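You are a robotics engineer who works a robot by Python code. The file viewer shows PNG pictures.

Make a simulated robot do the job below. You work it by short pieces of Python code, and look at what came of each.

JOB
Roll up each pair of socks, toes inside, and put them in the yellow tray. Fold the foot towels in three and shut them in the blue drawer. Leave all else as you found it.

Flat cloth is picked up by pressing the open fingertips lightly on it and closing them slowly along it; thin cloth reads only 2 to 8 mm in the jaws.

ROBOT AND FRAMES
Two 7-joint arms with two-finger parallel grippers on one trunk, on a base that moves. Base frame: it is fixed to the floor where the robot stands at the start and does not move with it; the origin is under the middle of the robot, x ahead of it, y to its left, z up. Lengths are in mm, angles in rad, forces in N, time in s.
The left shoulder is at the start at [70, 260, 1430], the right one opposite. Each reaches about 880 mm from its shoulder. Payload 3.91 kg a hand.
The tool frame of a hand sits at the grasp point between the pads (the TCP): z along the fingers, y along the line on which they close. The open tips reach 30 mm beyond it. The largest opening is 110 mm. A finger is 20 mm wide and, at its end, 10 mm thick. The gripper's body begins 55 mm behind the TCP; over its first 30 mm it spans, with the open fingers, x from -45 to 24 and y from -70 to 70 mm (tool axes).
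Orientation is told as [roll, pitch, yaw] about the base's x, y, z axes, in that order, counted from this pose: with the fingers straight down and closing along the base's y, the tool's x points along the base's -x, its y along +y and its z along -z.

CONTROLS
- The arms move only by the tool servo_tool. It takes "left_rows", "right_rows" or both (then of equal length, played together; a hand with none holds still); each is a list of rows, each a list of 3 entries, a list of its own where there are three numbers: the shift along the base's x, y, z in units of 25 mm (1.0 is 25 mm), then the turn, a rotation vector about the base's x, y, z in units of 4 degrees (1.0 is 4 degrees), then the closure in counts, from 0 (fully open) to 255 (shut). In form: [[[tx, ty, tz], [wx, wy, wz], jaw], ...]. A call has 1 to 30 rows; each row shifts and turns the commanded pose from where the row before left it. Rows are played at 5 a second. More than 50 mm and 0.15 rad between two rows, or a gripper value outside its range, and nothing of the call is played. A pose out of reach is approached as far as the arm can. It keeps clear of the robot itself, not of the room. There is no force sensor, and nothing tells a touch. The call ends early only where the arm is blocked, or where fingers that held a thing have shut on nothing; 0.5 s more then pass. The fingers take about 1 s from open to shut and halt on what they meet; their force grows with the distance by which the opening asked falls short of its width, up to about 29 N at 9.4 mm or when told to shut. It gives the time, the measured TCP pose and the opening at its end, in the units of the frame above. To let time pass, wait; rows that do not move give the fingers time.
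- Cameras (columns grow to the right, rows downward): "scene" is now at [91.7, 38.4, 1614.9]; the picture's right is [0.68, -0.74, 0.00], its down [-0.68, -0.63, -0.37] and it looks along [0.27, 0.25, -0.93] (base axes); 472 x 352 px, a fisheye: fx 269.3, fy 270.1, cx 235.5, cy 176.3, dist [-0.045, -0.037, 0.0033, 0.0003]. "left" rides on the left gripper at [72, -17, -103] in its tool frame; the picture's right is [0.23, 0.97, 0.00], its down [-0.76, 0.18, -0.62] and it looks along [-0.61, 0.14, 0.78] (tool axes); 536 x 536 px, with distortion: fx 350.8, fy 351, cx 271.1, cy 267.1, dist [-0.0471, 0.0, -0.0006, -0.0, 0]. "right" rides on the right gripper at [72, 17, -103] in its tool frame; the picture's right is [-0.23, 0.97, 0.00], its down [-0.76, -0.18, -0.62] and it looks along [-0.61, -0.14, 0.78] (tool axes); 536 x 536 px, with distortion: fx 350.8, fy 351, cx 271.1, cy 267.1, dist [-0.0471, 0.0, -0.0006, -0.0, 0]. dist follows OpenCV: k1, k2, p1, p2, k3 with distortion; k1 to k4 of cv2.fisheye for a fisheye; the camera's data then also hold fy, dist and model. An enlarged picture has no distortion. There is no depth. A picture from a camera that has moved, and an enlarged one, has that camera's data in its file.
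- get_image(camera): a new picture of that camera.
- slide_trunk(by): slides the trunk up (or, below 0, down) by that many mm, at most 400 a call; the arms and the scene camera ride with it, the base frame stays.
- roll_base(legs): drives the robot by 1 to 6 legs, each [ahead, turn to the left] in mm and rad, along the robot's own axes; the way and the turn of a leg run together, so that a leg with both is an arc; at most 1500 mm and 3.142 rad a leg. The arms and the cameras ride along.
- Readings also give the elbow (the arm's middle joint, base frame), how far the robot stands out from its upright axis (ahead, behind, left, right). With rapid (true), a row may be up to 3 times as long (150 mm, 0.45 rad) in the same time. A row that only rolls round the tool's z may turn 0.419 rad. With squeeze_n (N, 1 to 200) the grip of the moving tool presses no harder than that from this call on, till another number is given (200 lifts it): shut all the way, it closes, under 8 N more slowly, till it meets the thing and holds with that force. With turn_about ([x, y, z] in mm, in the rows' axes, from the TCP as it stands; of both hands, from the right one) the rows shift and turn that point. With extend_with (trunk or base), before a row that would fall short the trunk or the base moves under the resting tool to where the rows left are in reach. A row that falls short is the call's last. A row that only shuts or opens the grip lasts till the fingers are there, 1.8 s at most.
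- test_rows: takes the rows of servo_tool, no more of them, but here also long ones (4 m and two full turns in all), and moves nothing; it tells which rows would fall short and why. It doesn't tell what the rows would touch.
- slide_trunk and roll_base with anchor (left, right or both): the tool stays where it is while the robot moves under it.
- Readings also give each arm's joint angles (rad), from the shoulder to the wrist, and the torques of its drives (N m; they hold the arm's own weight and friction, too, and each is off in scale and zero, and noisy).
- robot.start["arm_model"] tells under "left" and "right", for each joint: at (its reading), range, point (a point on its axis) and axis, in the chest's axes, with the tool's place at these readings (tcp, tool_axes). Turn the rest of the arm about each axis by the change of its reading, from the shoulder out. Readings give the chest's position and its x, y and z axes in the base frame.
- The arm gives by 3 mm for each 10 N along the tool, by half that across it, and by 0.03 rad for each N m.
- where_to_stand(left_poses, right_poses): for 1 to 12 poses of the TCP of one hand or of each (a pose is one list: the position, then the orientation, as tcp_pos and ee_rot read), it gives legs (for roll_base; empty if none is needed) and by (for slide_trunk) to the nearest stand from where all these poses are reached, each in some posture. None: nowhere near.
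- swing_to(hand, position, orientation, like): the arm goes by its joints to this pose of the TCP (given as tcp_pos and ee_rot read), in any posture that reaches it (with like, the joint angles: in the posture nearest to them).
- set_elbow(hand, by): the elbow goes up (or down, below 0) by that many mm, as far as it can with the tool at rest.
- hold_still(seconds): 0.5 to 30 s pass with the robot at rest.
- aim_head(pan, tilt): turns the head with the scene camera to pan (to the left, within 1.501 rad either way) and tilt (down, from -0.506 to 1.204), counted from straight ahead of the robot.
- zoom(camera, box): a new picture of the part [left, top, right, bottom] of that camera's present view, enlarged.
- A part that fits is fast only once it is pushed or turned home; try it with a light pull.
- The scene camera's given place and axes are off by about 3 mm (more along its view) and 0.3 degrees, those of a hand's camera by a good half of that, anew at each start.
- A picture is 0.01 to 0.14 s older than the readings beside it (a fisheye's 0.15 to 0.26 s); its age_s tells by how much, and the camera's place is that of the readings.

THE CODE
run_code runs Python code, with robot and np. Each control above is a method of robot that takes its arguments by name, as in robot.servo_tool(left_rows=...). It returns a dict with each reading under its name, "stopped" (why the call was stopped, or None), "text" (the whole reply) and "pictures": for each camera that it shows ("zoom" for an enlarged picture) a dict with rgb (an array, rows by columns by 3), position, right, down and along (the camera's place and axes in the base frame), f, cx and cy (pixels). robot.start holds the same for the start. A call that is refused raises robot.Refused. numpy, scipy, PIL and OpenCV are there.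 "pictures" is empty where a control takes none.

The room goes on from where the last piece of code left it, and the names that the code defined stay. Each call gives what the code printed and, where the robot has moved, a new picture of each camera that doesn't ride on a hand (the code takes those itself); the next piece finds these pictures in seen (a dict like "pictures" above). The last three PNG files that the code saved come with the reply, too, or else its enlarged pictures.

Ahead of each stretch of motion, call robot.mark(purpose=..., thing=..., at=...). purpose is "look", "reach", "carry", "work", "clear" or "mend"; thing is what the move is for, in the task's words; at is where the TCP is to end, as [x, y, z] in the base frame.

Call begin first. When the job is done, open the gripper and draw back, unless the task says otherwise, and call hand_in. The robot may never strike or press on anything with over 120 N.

Request:
begin()

```text
The code runs in /workdir/runs/start0.
time: 0.0
left_tcp_pos: [447.1, 419.4, 891.5]
left_ee_rot: [0.0, 0.0, 0.0]
left_opening: 110.0
left_joint angles: [0.166, 0.072, 0.389, 1.548, 0.01, -1.73, -0.407]
left_joint torques: [12.41, 4.92, 0.28, 7.7, 0.16, 0.01, -0.1]
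left_elbow: [161.0, 299.0, 1063.0]
right_tcp_pos: [455.5, -36.6, 897.0]
right_ee_rot: [0.0, 0.0, 0.0]
right_opening: 110.0
right_joint angles: [0.25, -0.133, -0.557, 1.426, 0.164, -1.71, 0.408]
right_joint torques: [9.04, -7.25, -0.3, 9.68, -0.05, 0.02, -0.03]
right_elbow: [188.0, -194.0, 1075.0]
trunk travel left (down, up): [-940.0, 0.0]
robot x, y, heading: [2.1, -0.8, -0.001]
stands out: [510.0, 280.0, 490.0, 320.0]
chest position: [0.2, 0.2, 1429.9]
chest axes: [[1.0, 0.0, -0.0001], [0.0, 1.0, -0.0001], [0.0001, 0.0001, 1.0]]
head pan, tilt: [0.744, 1.194]
at 0 s; pictures: scene
```

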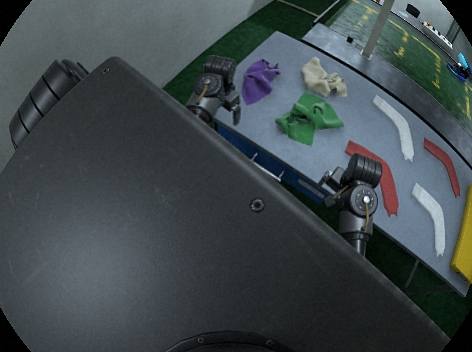

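```python
import json
def show(d,ind=0):
    for k,v in d.items():
        if k=='pictures':
            for c,p in v.items():
                print(c,{kk:(vv if kk!='rgb' else vv.shape) for kk,vv in p.items()})
        else: print(k,':',v)
show(robot.start)
print([m for m in dir(robot) if not m.startswith('_')])
z=robot.zoom(camera='scene',box=[180,20,472,300])
show(z)
```

```text
stopped : None
text : time: 0.0
left_tcp_pos: [447.1, 419.4, 891.5]
left_ee_rot: [0.0, 0.0, 0.0]
left_opening: 110.0
left_joint angles: [0.166, 0.072, 0.389, 1.548, 0.01, -1.73, -0.407]
left_joint torques: [12.41, 4.92, 0.28, 7.7, 0.16, 0.01, -0.1]
left_elbow: [161.0, 299.0, 1063.0]
right_tcp_pos: [455.5, -36.6, 897.0]
right_ee_rot: [0.0, 0.0, 0.0]
right_opening: 110.0
right_joint angles: [0.25, -0.133, -0.557, 1.426, 0.164, -1.71, 0.408]
right_joint torques: [9.04, -7.25, -0.3, 9.68, -0.05, 0.02, -0.03]
right_elbow: [188.0, -194.0, 1075.0]
trunk travel left (down, up): [-940.0, 0.0]
robot x, y, heading: [2.1, -0.8, -0.001]
stands out: [510.0, 280.0, 490.0, 320.0]
chest position: [0.2, 0.2, 1429.9]
chest axes: [[1.0, 0.0, -0.0001], [0.0, 1.0, -0.0001], [0.0001, 0.0001, 1.0]]
head pan, tilt: [0.744, 1.194]
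time : 0.0
left_tcp_pos : [447.1, 419.4, 891.5]
left_ee_rot : [0.0, 0.0, 0.0]
left_opening : 110.0
left_joint angles : [0.166, 0.072, 0.389, 1.548, 0.01, -1.73, -0.407]
left_joint torques : [12.41, 4.92, 0.28, 7.7, 0.16, 0.01, -0.1]
left_elbow : [161.0, 299.0, 1063.0]
right_tcp_pos : [455.5, -36.6, 897.0]
right_ee_rot : [0.0, 0.0, 0.0]
right_opening : 110.0
right_joint angles : [0.25, -0.133, -0.557, 1.426, 0.164, -1.71, 0.408]
right_joint torques : [9.04, -7.25, -0.3, 9.68, -0.05, 0.02, -0.03]
right_elbow : [188.0, -194.0, 1075.0]
trunk travel left (down, up) : [-940.0, 0.0]
robot x, y, heading : [2.1, -0.8, -0.001]
stands out : [510.0, 280.0, 490.0, 320.0]
chest position : [0.2, 0.2, 1429.9]
chest axes : [[1.0, 0.0, -0.0001], [0.0, 1.0, -0.0001], [0.0001, 0.0001, 1.0]]
head pan, tilt : [0.744, 1.194]
scene {'position': array([  91.7,   38.4, 1614.9]), 'right': array([ 0.6766, -0.7363,  0.    ]), 'down': array([-0.6845, -0.629 , -0.3685]), 'along': array([ 0.2714,  0.2494, -0.9296]), 'f': 269.3, 'cx': 235.5, 'cy': 176.3, 'fy': 270.1, 'dist': array([-0.045 , -0.037 ,  0.0033,  0.0003]), 'model': 'fisheye', 'age_s': 0.223, 'rgb': (352, 472, 3)}
right {'position': array([ 383.3,  -20.9, 1001.1]), 'right': array([0.2281, 0.9736, 0.    ]), 'down': array([ 0.7614, -0.1784,  0.6232]), 'along': array([ 0.6068, -0.1422, -0.782 ]), 'f': 350.8, 'cx': 271.1, 'cy': 267.1, 'fy': 351.0, 'dist': array([-0.0471,  0.    , -0.0006, -0.    ,  0.    ]), 'model': 'radial', 'age_s': 0.038, 'rgb': (536, 536, 3)}
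left {'position': array([375.1, 403.1, 994.4]), 'right': array([-2.263e-01,  9.741e-01, -1.000e-04]), 'down': array([0.7618, 0.177 , 0.6231]), 'along': array([ 0.607 ,  0.1409, -0.7822]), 'f': 350.8, 'cx': 271.1, 'cy': 267.1, 'fy': 351.0, 'dist': array([-0.0471,  0.    , -0.0006, -0.    ,  0.    ]), 'model': 'radial', 'age_s': 0.037, 'rgb': (536, 536, 3)}
arm_model : {'left': {'at': [0.1665, 0.07103, 0.38991, 1.54863, 0.01065, -1.72945, -0.40614], 'range': [[-1.15192, 2.96706], [-0.40143, 2.56563], [-2.56563, 2.56563], [0.03491, 2.51327], [-1.46608, 1.46608], [-2.00713, 2.00713], [-3.00197, 3.00197]], 'point': [[69.8, 187.6, 0.1], [69.8, 260.0, 0.1], [88.6, 268.0, -111.5], [160.6, 298.6, -366.5], [376.5, 388.9, -360.4], [446.9, 419.2, -348.1], [446.9, 419.2, -403.1]], 'axis': [[0.0, -1.0, -0.0001], [0.9861, 0.0, 0.1659], [-0.1655, -0.0711, 0.9836], [0.3857, -0.9226, -0.0018], [-0.1453, -0.0627, 0.9874], [0.3953, -0.9185, -0.0002], [-0.0001, -0.0002, 1.0]], 'slides': [False, False, False, False, False, False, False], 'tcp': [446.9, 419.2, -538.1], 'tool_axes': [[-1.0, -0.0004, -0.0001], [-0.0004, 1.0, 0.0002], [0.0001, 0.0002, -1.0]]}, 'right': {'at': [0.25045, -0.13265, -0.55711, 1.42628, 0.16371, -1.7099, 0.40823], 'range': [[-1.15192, 2.96706], [-0.40143, 2.56563], [-2.56563, 2.56563], [0.03491, 2.51327], [-1.46608, 1.46608], [-2.00713, 2.00713], [-3.00197, 3.00197]], 'point': [[69.8, -188.0, 0.1], [69.8, -260.3, 0.0], [97.7, -245.3, -109.0], [187.8, -194.0, -354.7], [384.8, -67.5, -353.6], [455.3, -37.0, -342.8], [455.3, -36.9, -397.8]], 'axis': [[0.0, -1.0, -0.0001], [-0.9688, 0.0, -0.248], [0.2458, 0.1324, -0.9602], [0.5401, -0.8413, 0.0222], [0.1273, 0.0556, -0.9903], [0.3974, -0.9177, -0.0004], [0.0001, 0.0005, -1.0]], 'slides': [False, False, False, False, False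, False, False], 'tcp': [455.3, -36.9, -532.8], 'tool_axes': [[-1.0, -0.0004, -0.0001], [-0.0004, 1.0, 0.0005], [0.0001, 0.0005, -1.0]]}}
['Refused', 'start']
stopped : None
text : 0.57 times; it has an f, cx and cy of its own
0.57 times; it has an f, cx and cy of its own : 
zoom {'position': array([  91.7,   38.4, 1614.9]), 'right': array([ 0.6766, -0.7363,  0.    ]), 'down': array([-0.6845, -0.629 , -0.3685]), 'along': array([ 0.2714,  0.2494, -0.9296]), 'f': 154.1, 'cx': 141.4, 'cy': 330.2, 'age_s': 0.223, 'rgb': (472, 472, 3)}
at 0 s; pictures: 002_zoom.png
```

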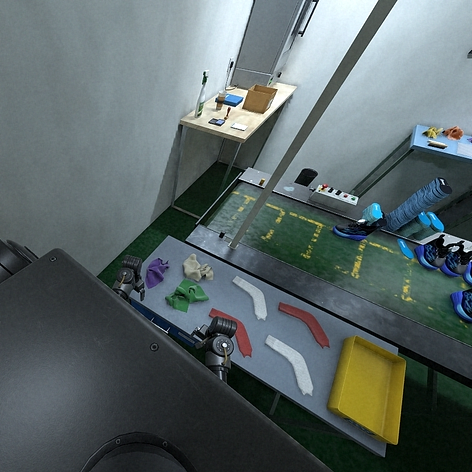

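```python
from PIL import Image
import cv2
def save(p,name,scale=1):
    im=Image.fromarray(p['rgb'])
    if scale!=1: im=im.resize((int(im.width*scale),int(im.height*scale)),Image.LANCZOS)
    im.save(name)
robot.mark(purpose='look',thing='table with socks and towels',at=[447,419,891])
r=robot.aim_head(pan=0.05,tilt=0.95)
print(r['text'])
L=robot.get_image(camera='left')['pictures']['left'];R=robot.get_image(camera='right')['pictures']['right']
S=robot.get_image(camera='scene')['pictures']['scene']
save(L,'L.png',1.5);save(R,'R.png',1.5);save(S,'S.png',2.5)
```

```text
time: 1.5
left_tcp_pos: [447.1, 419.4, 891.5]
left_ee_rot: [0.0, 0.0, 0.0]
left_opening: 110.0
left_joint angles: [0.166, 0.072, 0.389, 1.548, 0.01, -1.73, -0.407]
left_joint torques: [11.98, 4.87, 0.26, 7.71, 0.17, -0.06, -0.07]
left_elbow: [161.0, 299.0, 1063.0]
right_tcp_pos: [455.5, -36.6, 897.0]
right_ee_rot: [0.0, 0.0, 0.0]
right_opening: 110.0
right_joint angles: [0.251, -0.133, -0.557, 1.426, 0.164, -1.71, 0.408]
right_joint torques: [9.07, -7.33, -0.32, 9.69, -0.06, 0.04, -0.05]
right_elbow: [188.0, -194.0, 1075.0]
trunk travel left (down, up): [-940.0, 0.0]
robot x, y, heading: [2.1, -0.8, -0.001]
stands out: [510.0, 280.0, 490.0, 320.0]
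chest position: [0.2, 0.2, 1429.9]
chest axes: [[1.0, 0.0, -0.0001], [0.0, 1.0, -0.0002], [0.0001, 0.0002, 1.0]]
head pan, tilt: [0.049, 0.949]
at 1 s; pictures: scene, L.png, R.png, S.png
```

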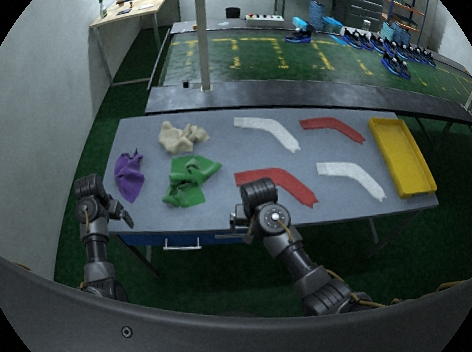

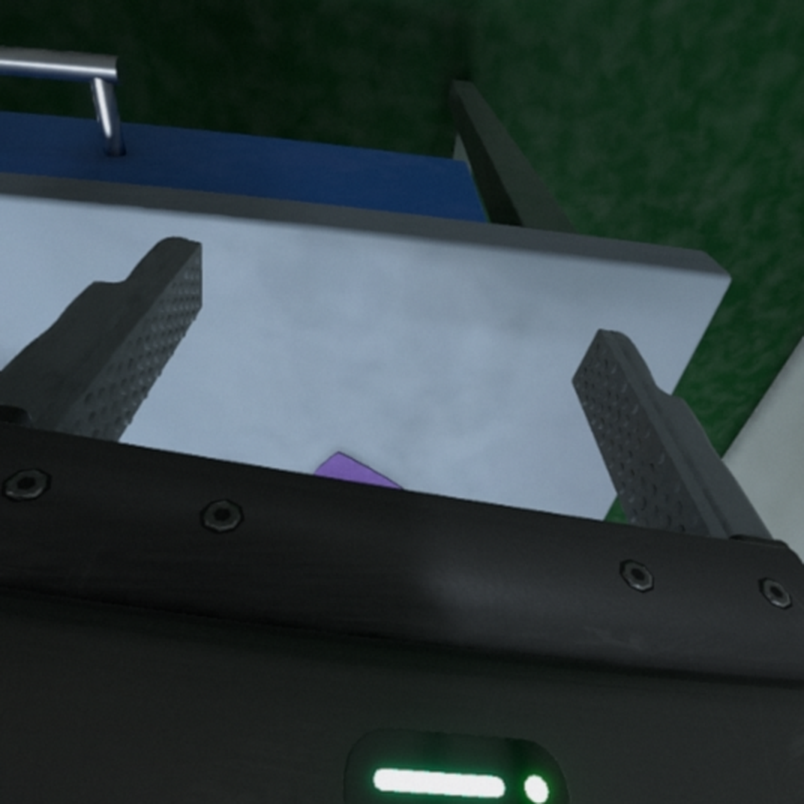

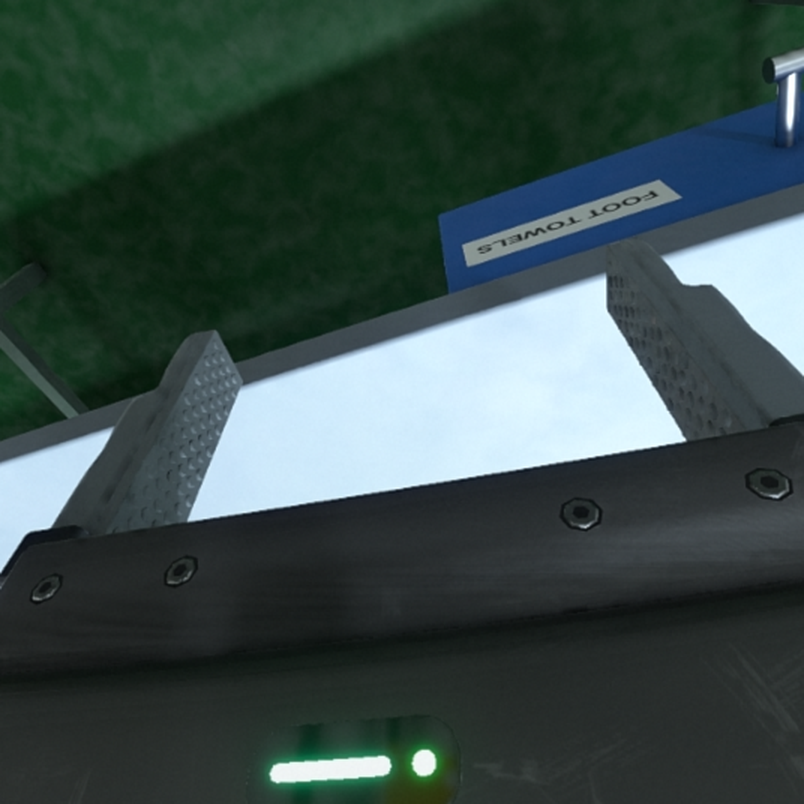

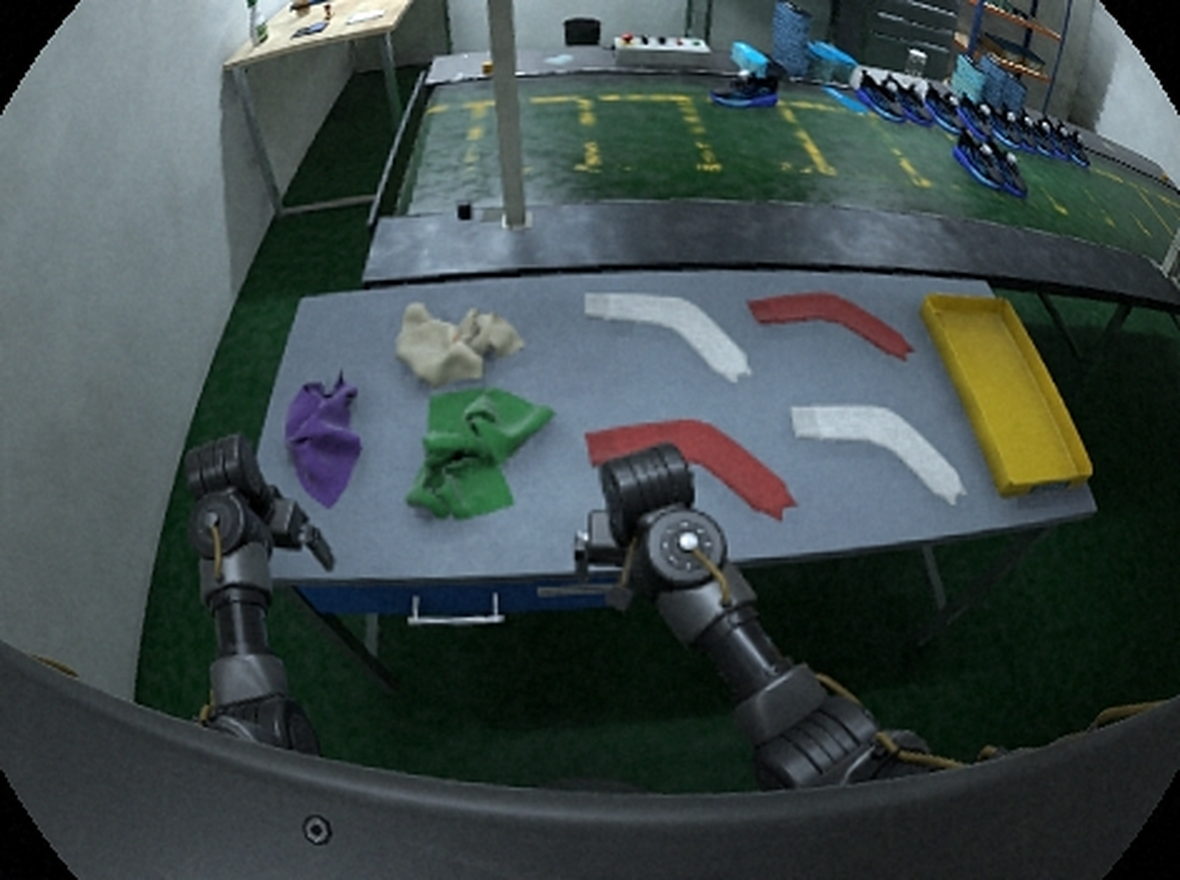

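```python
def ray(p,u,v):
    pts=np.array([[[u,v]]],float)
    K=np.array([[p['f'],0,p['cx']],[0,p.get('fy',p['f']),p['cy']],[0,0,1]],float)
    m=p.get('model')
    if m=='fisheye':
        x,y=cv2.fisheye.undistortPoints(pts,K,np.array(p['dist'],float).reshape(4,1))[0,0]
    elif m=='radial':
        x,y=cv2.undistortPoints(pts,K,np.array(p['dist'],float))[0,0]
    else:
        x,y=(u-p['cx'])/p['f'],(v-p['cy'])/p['f']
    d=np.array(p['along'])+x*np.array(p['right'])+y*np.array(p['down'])
    return np.array(p['position'],float),d/np.linalg.norm(d)
def onz(p,u,v,z):
    o,d=ray(p,u,v); return o+d*(z-o[2])/d[2]
def proj(p,P):
    P=np.atleast_2d(np.array(P,float))-np.array(p['position'])
    C=np.stack([P@np.array(p['right']),P@np.array(p['down']),P@np.array(p['along'])],1)
    m=p.get('model'); fy=p.get('fy',p['f'])
    if m=='fisheye':
        r=np.hypot(C[:,0],C[:,1]); th=np.arctan2(r,C[:,2]); k=p['dist']
        td=th*(1+k[0]*th**2+k[1]*th**4+k[2]*th**6+k[3]*th**8); s=td/np.maximum(r,1e-9)
        x,y=C[:,0]*s,C[:,1]*s
    else:
        zz=np.where(C[:,2]>1e-3,C[:,2],np.nan)
        x,y=C[:,0]/zz,C[:,1]/zz
        if m=='radial':
            k=p['dist']; r2=x*x+y*y; f=1+k[0]*r2+k[1]*r2*r2
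            x,y=x*f+2*k[2]*x*y+k[3]*(r2+2*x*x), y*f+k[2]*(r2+2*y*y)+2*k[3]*x*y
            bad=r2>3; x=np.where(bad,np.nan,x)
    return np.stack([p['cx']+p['f']*x,p['cy']+fy*y],1)
def tri(*obs):
    A=np.zeros((3,3));b=np.zeros(3);rs=[]
    for p,u,v in obs:
        o,d=ray(p,u,v);M=np.eye(3)-np.outer(d,d);A+=M;b+=M@o;rs.append((o,M))
    X=np.linalg.solve(A,b)
    return X,[round(float(np.linalg.norm(M@(X-o))),1) for o,M in rs]
def zoom(cam,box):
    return robot.zoom(camera=cam,box=[int(b) for b in box])['pictures']['zoom']
np.set_printoptions(precision=1,suppress=True)
Z1=zoom('scene',[100,105,230,235]);Z2=zoom('scene',[225,95,385,235]);Z3=zoom('scene',[340,95,450,215])
save(Z1,'a.png',2);save(Z2,'b.png',2);save(Z3,'c.png',2)
print(Z1['rgb'].shape,Z2['rgb'].shape)
print(tri((L,730/1.5,277/1.5),(S,252/2.5,585/2.5)))
print(tri((L,117/1.5,68/1.5),(S,410/2.5,621/2.5)))
print(tri((R,766/1.5,70/1.5),(S,503/2.5,619/2.5)))
print(tri((L,339/1.5,452/1.5),(S,330/2.5,508/2.5)))
```

```text
(472, 472, 3) (472, 472, 3)
(array([372.7, 408.2, 980.6]), [7.0, 7.0])
(array([433.2, 281. , 723.2]), [3.9, 3.9])
(array([452.7, 143.4, 712.7]), [4.1, 4.1])
(array([572.7, 414. , 797.7]), [3.3, 3.3])
at 1 s; pictures: a.png, b.png, c.png
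```

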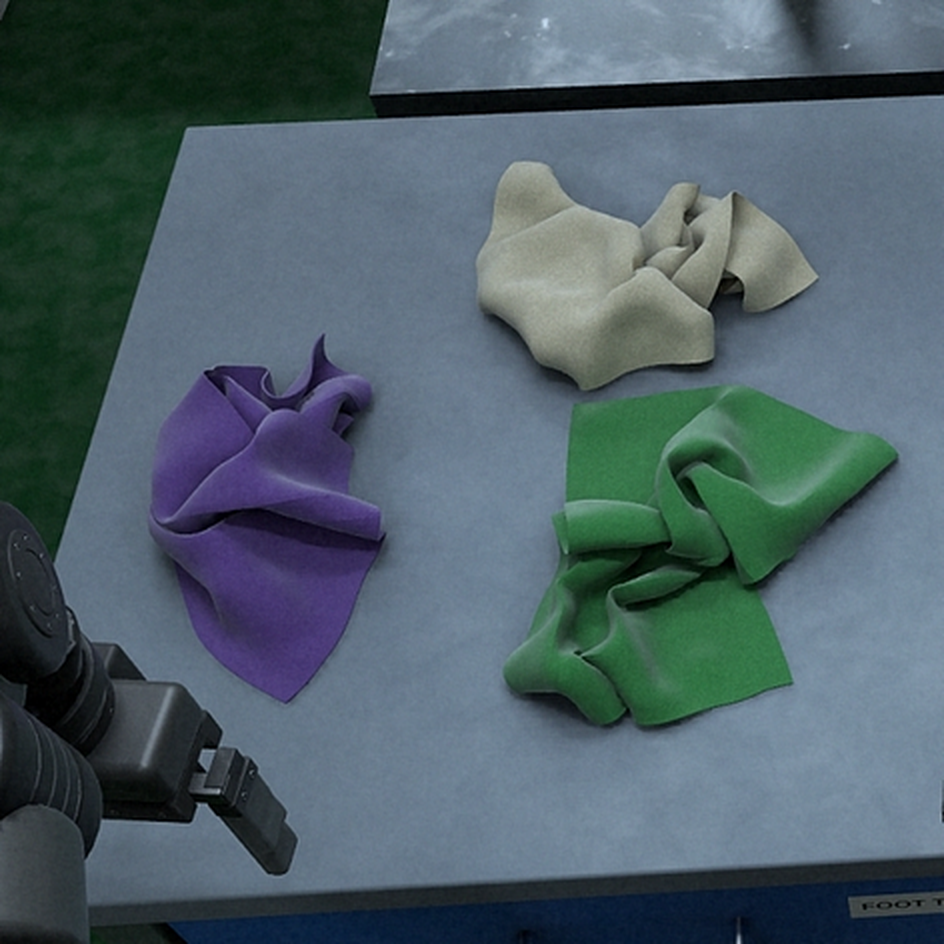

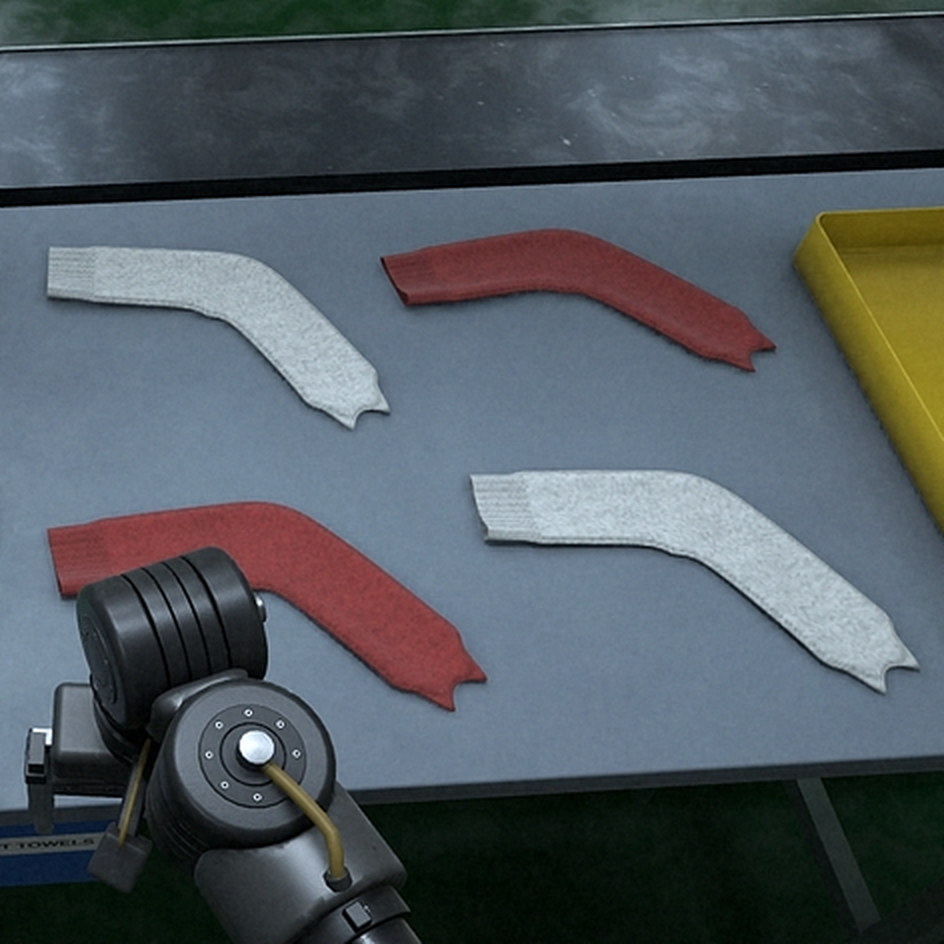

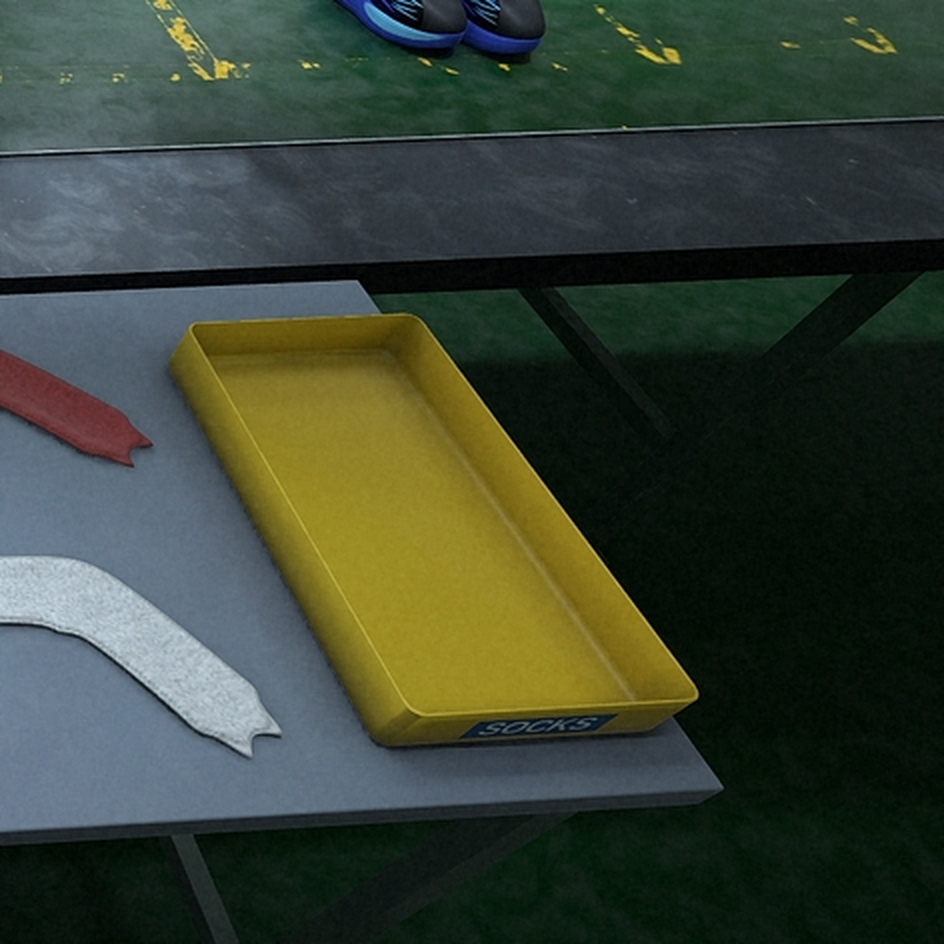

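```python
print('purple corner',tri((L,339/1.5,452/1.5),(Z1,288/2,703/2)))
Z4=zoom('scene',[110,205,270,265]); save(Z4,'a.png',2)
ZL=zoom('left',[0,0,536,340]);ZR=zoom('right',[200,0,536,300]); save(ZL,'b.png',2); save(ZR,'c.png',2)
print(Z4['rgb'].shape,ZL['rgb'].shape,ZR['rgb'].shape)
```

```text
purple corner (array([571. , 413.2, 797.9]), [2.1, 2.1])
(472, 472, 3) (536, 536, 3) (536, 536, 3)
at 1 s; pictures: a.png, b.png, c.png
```

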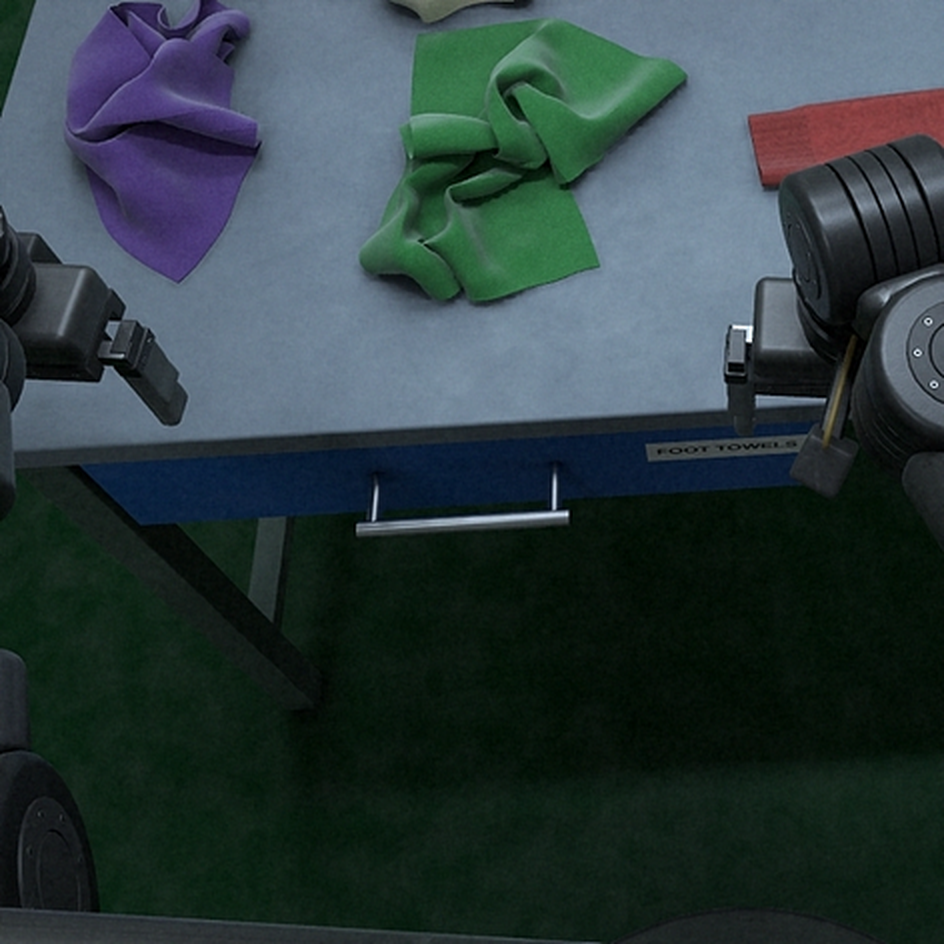

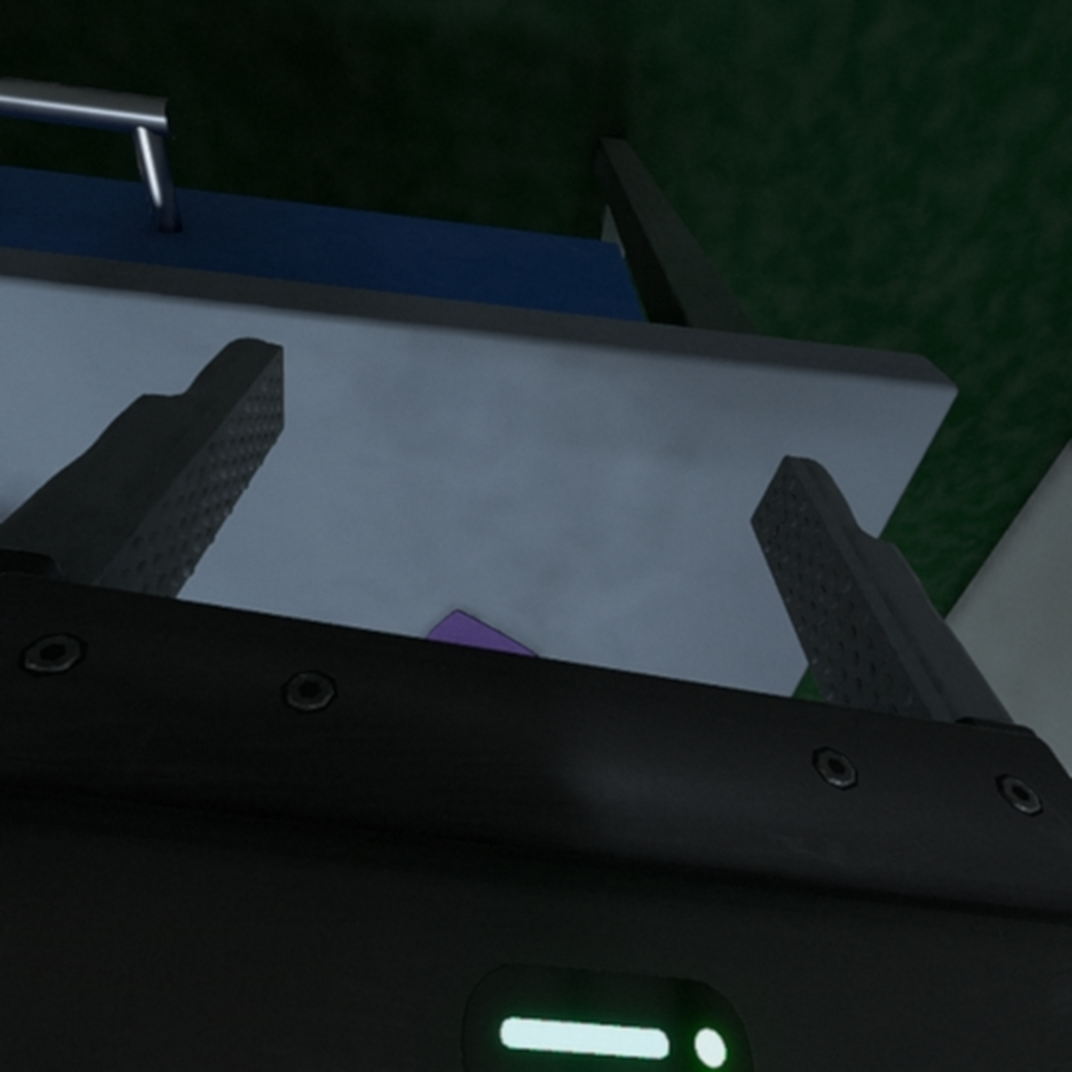

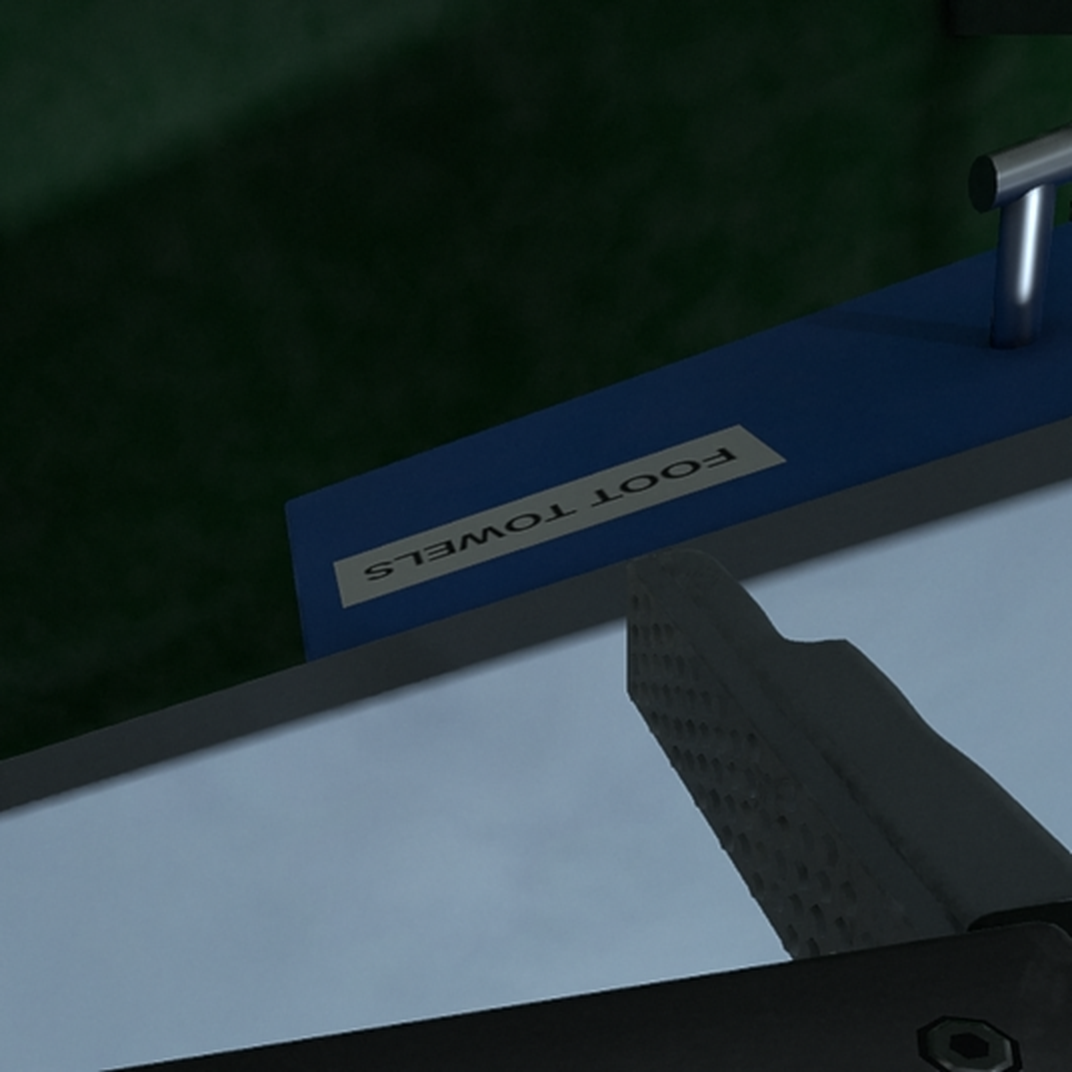

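```python
print('handle L end',tri((ZL,167/2,115/2),(Z4,357/2,529/2)))
print('handle R end',tri((ZR,983/2,183/2),(Z4,569/2,517/2)))
print('post L foot',tri((ZL,169/2,228/2),(Z4,376/2,476/2)))
print('post R foot',tri((ZR,1015/2,340/2),(Z4,555/2,466/2)))
print('label TL',tri((ZR,786/2,461/2),(Z4,645/2,443/2)))
print('label BL',tri((ZR,740/2,425/2),(Z4,649/2,461/2)))
print('drawer BL',tri((ZL,619/2,243/2),(Z4,141/2,525/2)))
for z in [785,790,795,800,805]:
    print(z,[onz(ZL,u/2,v/2,z)[:2] for u,v in [(0,278),(500,333),(957,388)]],[onz(ZR,u/2,v/2,z)[:2] for u,v in [(0,813),(600,625),(1070,480)]],[onz(Z4,u/2,v/2,z)[:2] for u,v in [(30,452),(400,427),(700,408)]])
def topdown(ps,z,x0,x1,y0,y1,s=1.0,grid=50,name=None):
    # picture: up = +x, left = +y
    W=int((y1-y0)*s);H=int((x1-x0)*s)
    yy,xx=np.meshgrid(y1-(np.arange(W)+.5)/s,x1-(np.arange(H)+.5)/s)
    P=np.stack([xx.ravel(),yy.ravel(),np.full(xx.size,z)],1)
    out=np.zeros((H,W,3),np.uint8)
    for p in ps:
        uv=np.nan_to_num(proj(p,P),nan=-10).reshape(H,W,2).astype(np.float32)
        h,w=p['rgb'].shape[:2]
        m=(uv[...,0]>=0)&(uv[...,0]<=w-1)&(uv[...,1]>=0)&(uv[...,1]<=h-1)
        im=cv2.remap(p['rgb'],uv[...,0],uv[...,1],cv2.INTER_CUBIC)
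        out[m]=im[m]
    raw=out.copy()
    if grid:
        ov=out.copy()
        for x in range(int(np.ceil(x0/grid))*grid,int(x1)+1,grid):
            v=int((x1-x)*s);cv2.line(ov,(0,v),(W,v),(255,255,255),1)
        for y in range(int(np.ceil(y0/grid))*grid,int(y1)+1,grid):
            u=int((y1-y)*s);cv2.line(ov,(u,0),(u,H),(255,255,255),1)
        out=cv2.addWeighted(out,.75,ov,.25,0)
        for x in range(int(np.ceil(x0/grid))*grid,int(x1)+1,grid):
            v=int((x1-x)*s);cv2.putText(out,str(x),(2,v-2),0,.4,(255,255,0),1)
        for y in range(int(np.ceil(y0/grid))*grid,int(y1)+1,grid):
            u=int((y1-y)*s);cv2.putText(out,str(y),(u+2,12),0,.4,(255,255,0),1)
    if name: Image.fromarray(out).save(name)
    return raw
topdown([S,Z3,Z4,Z1,Z2],797,350,1150,-950,650,1.0,100,'a.png');
```

```text
handle L end (array([432.3, 281.9, 724.6]), [3.2, 3.2])
handle R end (array([451.8, 143.8, 713.3]), [2.9, 2.9])
post L foot (array([470.7, 277.4, 721.6]), [2.7, 2.7])
post R foot (array([488.8, 159. , 710.9]), [2.0, 2.0])
label TL (array([498.7,  96.7, 732.3]), [2.8, 2.8])
label BL (array([496.4,  95.1, 707.2]), [2.6, 2.6])
drawer BL (array([450.7, 456.3, 658.5]), [3.2, 3.2])
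785 [array([473. , 254.8]), array([455.1, 407.6]), array([438.6, 563.1])] [array([ 518.5, -109.1]), array([501.1,  36.9]), array([490.5, 129.1])] [array([454.1, 481.5]), array([482.6, 249.8]), array([505.3,  58. ])]
790 [array([470.6, 258.3]), array([453.2, 407.5]), array([437.1, 559.3])] [array([ 515.4, -107.1]), array([498.4,  35.5]), array([488.1, 125.7])] [array([452.2, 478.7]), array([480.5, 248.3]), array([503. ,  57.7])]
795 [array([468.3, 261.9]), array([451.3, 407.4]), array([435.6, 555.4])] [array([ 512.3, -105. ]), array([495.6,  34.2]), array([485.6, 122.2])] [array([450.2, 475.8]), array([478.3, 246.9]), array([500.7,  57.4])]
800 [array([465.9, 265.4]), array([449.4, 407.2]), array([434. , 551.6])] [array([ 509.2, -103. ]), array([492.9,  32.9]), array([483.1, 118.7])] [array([448.2, 473. ]), array([476.2, 245.4]), array([498.5,  57.1])]
805 [array([463.6, 269. ]), array([447.5, 407.1]), array([432.5, 547.8])] [array([ 506. , -100.9]), array([490.2,  31.5]), array([480.6, 115.2])] [array([446.3, 470.2]), array([474.1, 244. ]), array([496.2,  56.8])]
at 1 s; pictures: a.png
```

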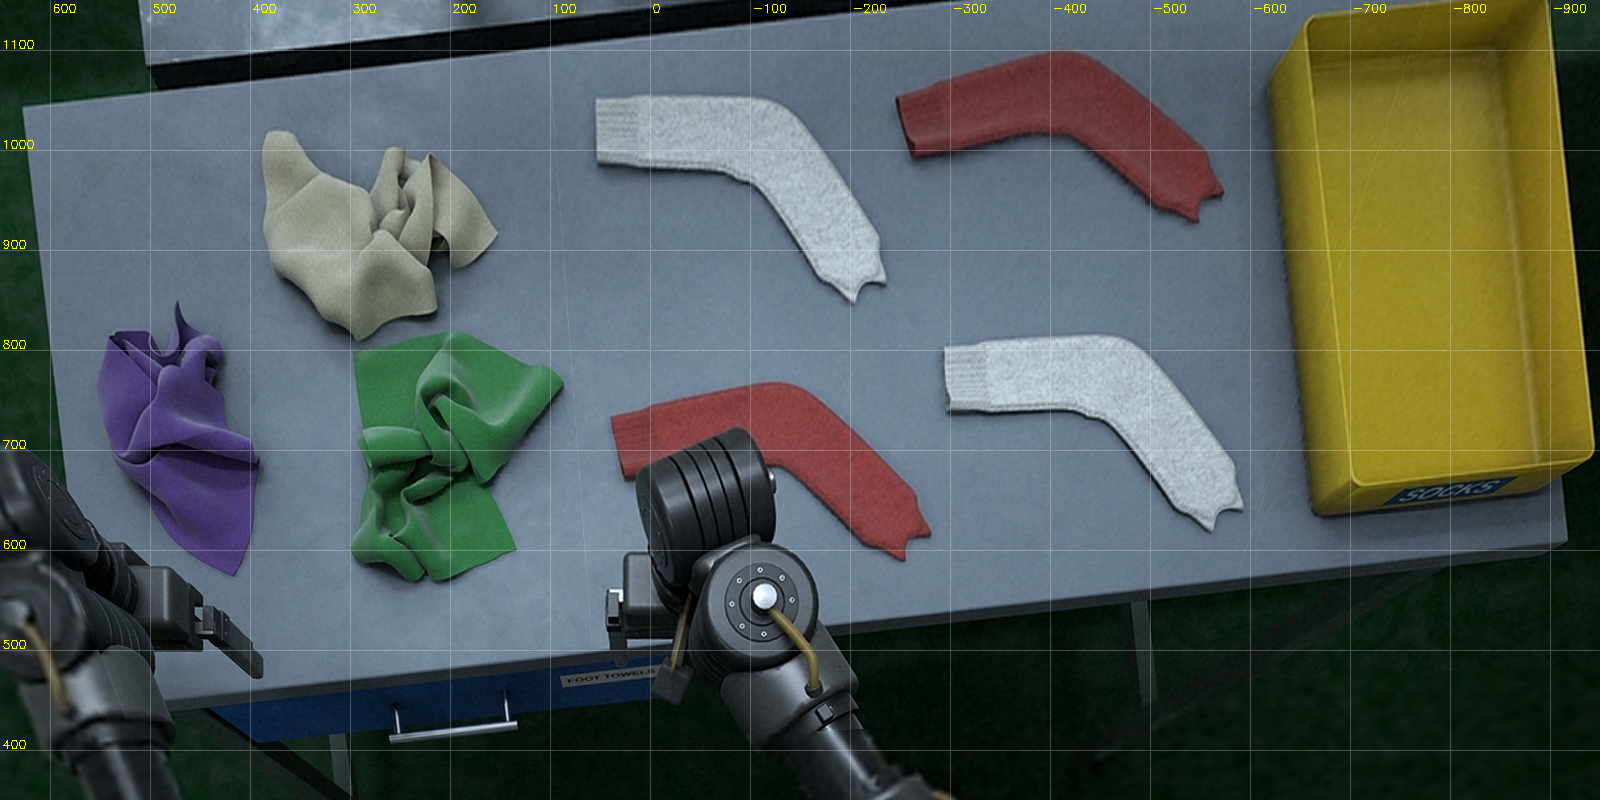

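```python
import time
from scipy.spatial.transform import Rotation as Rot
from scipy.optimize import least_squares
AM=robot.start['arm_model']
R0=np.diag([-1.,1,-1])
def fk(hand,q,full=False):
    m=AM[hand];Rm=np.eye(3);t=np.zeros(3);pts=[]
    for i in range(7):
        p=np.array(m['point'][i]);a=np.array(m['axis'][i]);a=a/np.linalg.norm(a)
        pts.append(Rm@p+t)
        Ri=Rot.from_rotvec(a*(q[i]-m['at'][i])).as_matrix()
        t=Rm@(p-Ri@p)+t;Rm=Rm@Ri
    P=Rm@np.array(m['tcp'])+t;Rt=Rm@np.array(m['tool_axes']).T
    return (P,Rt,np.array(pts)) if full else (P,Rt)
def rpy2R(e): return Rot.from_euler('xyz',e).as_matrix()@R0
def R2rpy(Rm): return Rot.from_matrix(Rm@R0.T).as_euler('xyz')
def ik(hand,P,Rt,q0=None,w=0.02):
    m=AM[hand];rg=np.array(m['range']);q0=np.array(m['at'] if q0 is None else q0,float)
    q0=np.clip(q0,rg[:,0]+.031,rg[:,1]-.031)
    def f(q):
        p,r=fk(hand,q);return np.r_[(p-P)/100,Rot.from_matrix(r@Rt.T).as_rotvec()*2,w*(q-q0)]
    s=least_squares(f,q0,bounds=(rg[:,0]+.03,rg[:,1]-.03),max_nfev=60)
    e=f(s.x);return s.x,np.linalg.norm(e[:3])*100,np.linalg.norm(e[3:6])/2
for b in ([225,100,310,185],[290,100,375,185],[225,150,325,220],[305,145,395,215]): pass
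ZA=zoom('scene',[228,100,308,165]);ZB=zoom('scene',[293,100,373,165]);ZC=zoom('scene',[228,150,325,215]);ZD=zoom('scene',[308,145,393,210])
topdown([S,ZA,ZB,ZC,ZD],797,550,1130,-650,100,2.0,50,'a.png');
print(robot.where_to_stand(left_poses=[[1020,30,825,0,0,0],[700,10,825,0,0,0],[780,-320,825,0,0,0],[1030,-280,825,0,0,0]],right_poses=[[890,-190,825,0,0,0],[620,-240,825,0,0,0],[660,-550,825,0,0,0],[970,-530,825,0,0,0],[800,-760,860,0,0,0]])['text'])
```

```text
legs: None
by: None
at 1 s; pictures: scene, a.png
```

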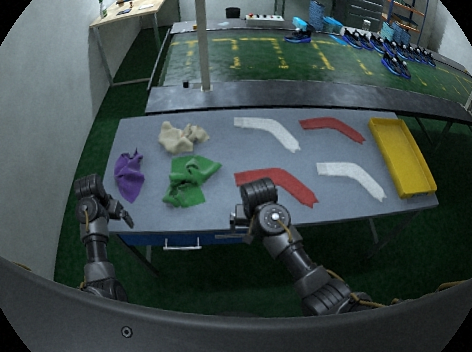

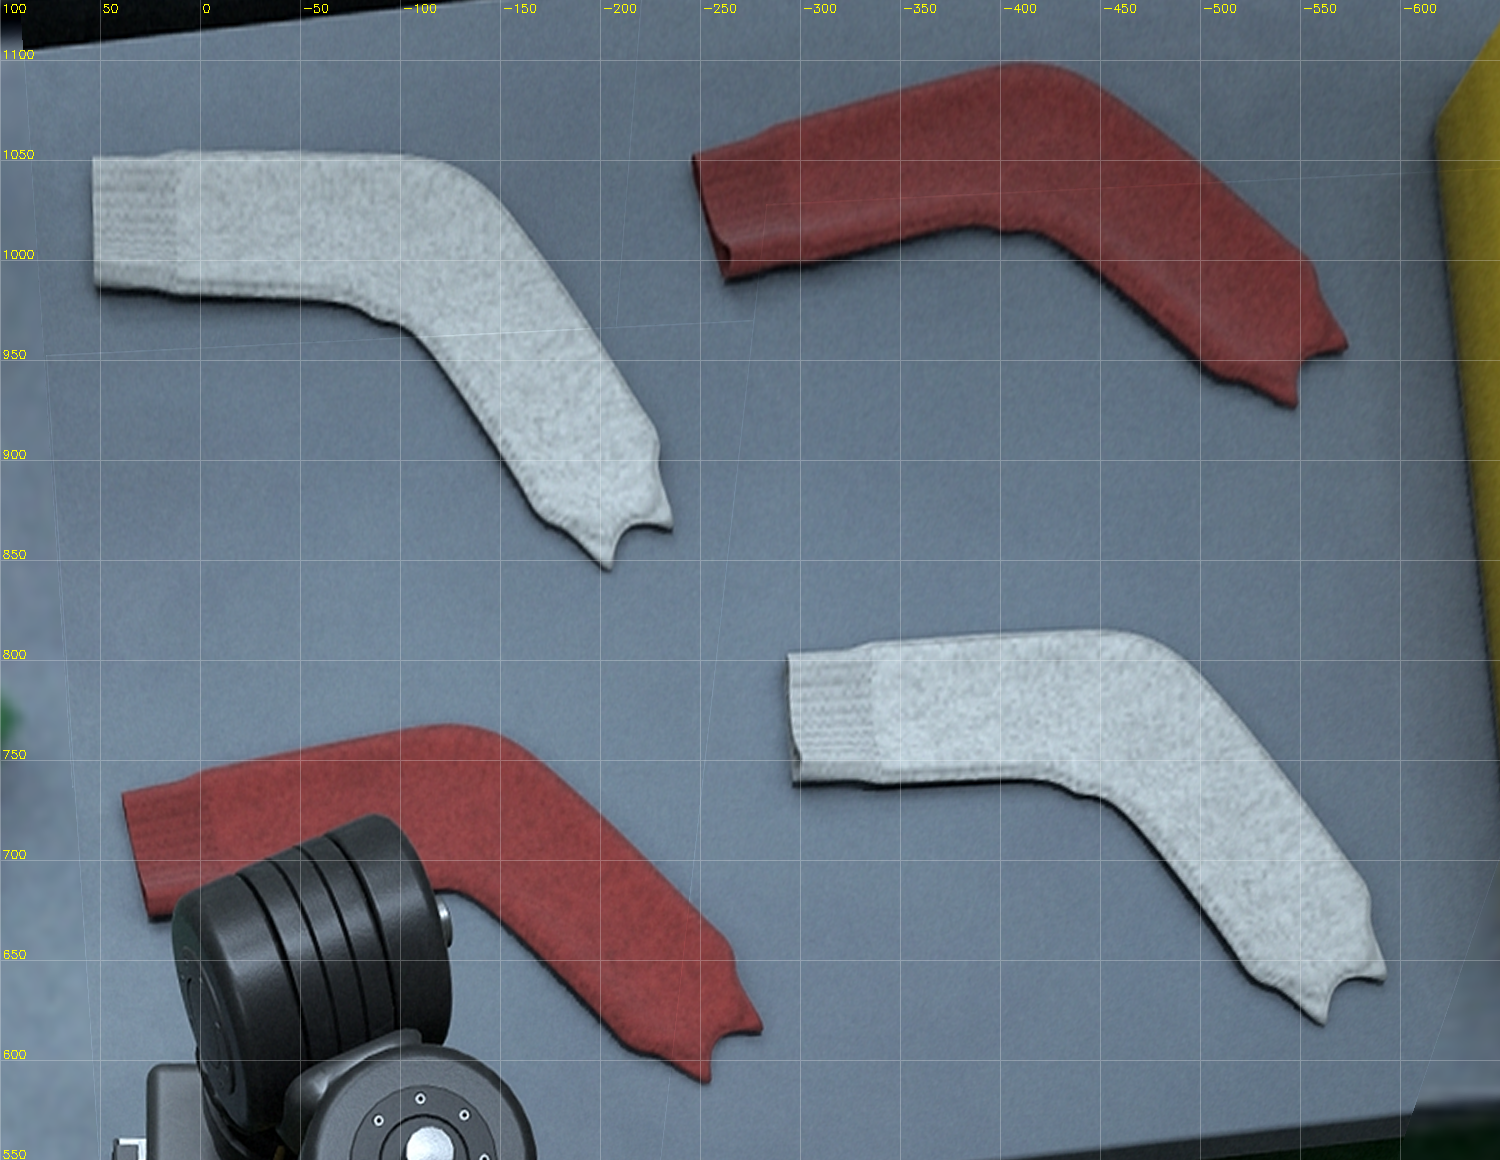

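```python
A_T=0.118
U=np.array([np.cos(A_T),np.sin(A_T),0]);V=np.array([-np.sin(A_T),np.cos(A_T),0]);EZ=np.array([0,0,1.])
def T2B(u,v,z): return u*U+v*V+z*EZ
def B2T(p): p=np.array(p,float); return np.array([p[0]*U[0]+p[1]*U[1],p[0]*V[0]+p[1]*V[1]]+([p[2]] if len(p)>2 else []))
def Rz(a): return Rot.from_rotvec([0,0,a]).as_matrix()
def Ry(a): return Rot.from_rotvec([0,a,0]).as_matrix()
def Rx(a): return Rot.from_rotvec([a,0,0]).as_matrix()
d2r=np.pi/180
def chk(hand,P,Rt,stand,q0=None):
    x,y,h,zc=stand
    Pc=Rz(-h)@(np.array(P,float)-[x,y,zc]);Rc=Rz(-h)@Rt
    return ik(hand,Pc,Rc,q0,w=0.003)
G=[('left',[1019,15,825],0),('right',[900,-187,825],-35),('left',[771,-330,825],2),('right',[672,-543,825],-38),
   ('left',[1031,-290,825],15),('right',[977,-515,825],-38),('left',[712,-3,825],12),('right',[640,-224,825],-42)]
for du,v in [(250,-362),(220,-400),(200,-420)]:
  for zc in [1250,1170]:
    b=T2B(497-du,v,0);st=(b[0],b[1],A_T,zc);out=[]
    for hand,P,yaw in G:
        e=[]
        for lean in (0,20):
            q,ep,er=chk(hand,P,Rz(yaw*d2r)@Ry(-lean*d2r)@R0,st);e.append(int(ep+er*200))
        out.append(e)
    print(du,v,zc,out)
print(S['position'],onz(S,236,317,1480),onz(S,236,317,1520))
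```

```text
250 -362 1250 [[47, 0], [16, 6], [0, 0], [38, 0], [91, 43], [0, 0], [31, 0], [19, 40]]
250 -362 1170 [[24, 0], [42, 2], [48, 0], [73, 32], [69, 20], [0, 0], [92, 11], [81, 101]]
220 -400 1250 [[18, 0], [34, 24], [6, 0], [36, 7], [47, 0], [0, 0], [35, 0], [16, 43]]
220 -400 1170 [[0, 0], [62, 24], [70, 7], [75, 58], [24, 0], [16, 0], [95, 14], [78, 105]]
200 -420 1250 [[0, 0], [43, 33], [17, 0], [27, 11], [21, 0], [0, 0], [36, 0], [14, 44]]
200 -420 1170 [[0, 0], [69, 35], [79, 15], [78, 67], [0, 0], [30, 0], [97, 8], [76, 107]]
[ 122.9    3.9 1630.7] [ 136.9    4.3 1480. ] [ 133.2    4.2 1520. ]
at 1 s; pictures: none, as the robot has not moved
```

```python
for du,v in [(250,-362),(220,-380),(200,-400)]:
  for zc in [1430,1370,1310]:
    b=T2B(497-du,v,0);st=(b[0],b[1],A_T,zc);out=[]
    for hand,P,yaw in G:
        e=[]
        for lean in (0,20,35):
            q,ep,er=chk(hand,P,Rz(yaw*d2r)@Ry(-lean*d2r)@R0,st);e.append(int(ep+er*200))
        out.append(e)
    print(du,v,zc,out)
b=T2B(497-220,-380,0);st=(b[0],b[1],A_T,1370)
np.set_printoptions(precision=2,suppress=True)
for hand,P,yaw in G:
    print(hand,chk(hand,P,Rz(yaw*d2r)@R0,st))
```

```text
250 -362 1430 [[134, 84, 57], [87, 80, 88], [0, 0, 0], [0, 0, 0], [175, 135, 117], [36, 4, 0], [0, 0, 0], [0, 0, 0]]
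250 -362 1370 [[100, 47, 17], [54, 47, 54], [0, 0, 0], [0, 0, 0], [142, 100, 79], [0, 0, 0], [0, 0, 0], [0, 0, 0]]
250 -362 1310 [[71, 13, 0], [30, 22, 27], [0, 0, 0], [0, 0, 0], [114, 69, 45], [0, 0, 0], [0, 0, 0], [0, 0, 16]]
220 -380 1430 [[105, 56, 31], [75, 72, 82], [0, 0, 0], [0, 0, 0], [142, 102, 84], [9, 0, 0], [0, 0, 0], [0, 0, 0]]
220 -380 1370 [[71, 17, 0], [45, 40, 49], [0, 0, 0], [0, 0, 0], [108, 65, 44], [0, 0, 0], [0, 0, 0], [0, 0, 0]]
220 -380 1310 [[41, 0, 0], [24, 18, 24], [0, 0, 0], [0, 0, 0], [79, 32, 9], [0, 0, 0], [0, 0, 0], [0, 0, 26]]
200 -400 1430 [[87, 38, 14], [74, 73, 85], [0, 0, 0], [0, 0, 0], [116, 76, 59], [0, 0, 0], [0, 0, 0], [0, 0, 0]]
200 -400 1370 [[52, 0, 0], [46, 44, 54], [0, 0, 0], [0, 0, 0], [82, 38, 17], [0, 0, 0], [0, 0, 0], [0, 0, 0]]
200 -400 1310 [[22, 0, 0], [30, 24, 31], [0, 0, 0], [0, 0, 0], [52, 5, 0], [0, 0, 0], [0, 0, 0], [0, 0, 28]]
left (array([ 0.98,  0.02,  0.01,  0.18,  0.  , -1.01, -0.14]), np.float64(40.61482687331085), np.float64(0.15212794967030185))
right (array([ 0.82, -0.37, -0.53,  0.38, -0.37, -1.11,  1.7 ]), np.float64(24.306739423896136), np.float64(0.10425049634838397))
left (array([ 0.31, -0.25, -0.69,  1.21,  0.35, -1.61,  0.3 ]), np.float64(0.00035371912523299575), np.float64(5.2724862945459995e-06))
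right (array([-0.19,  0.13, -0.29,  1.95,  0.42, -1.75,  0.68]), np.float64(0.00029973720209124923), np.float64(1.2465926365182845e-06))
left (array([ 0.95, -0.35, -0.24,  0.18,  0.  , -0.95,  0.57]), np.float64(63.17438260041731), np.float64(0.22508131035101162))
right (array([ 0.69, -0.04, -0.  ,  0.72,  0.18, -1.4 ,  0.63]), np.float64(0.0011435497296343005), np.float64(3.949718998908534e-06))
left (array([ 0.05,  0.02,  0.05,  1.68,  0.1 , -1.74, -0.06]), np.float64(0.00019285733763454288), np.float64(2.400302638730992e-06))
right (array([ 0.19, -0.21, -1.09,  1.39,  0.69, -1.69,  1.26]), np.float64(0.0004023632532486955), np.float64(4.441843889484647e-06))
at 1 s; pictures: none, as the robot has not moved
```

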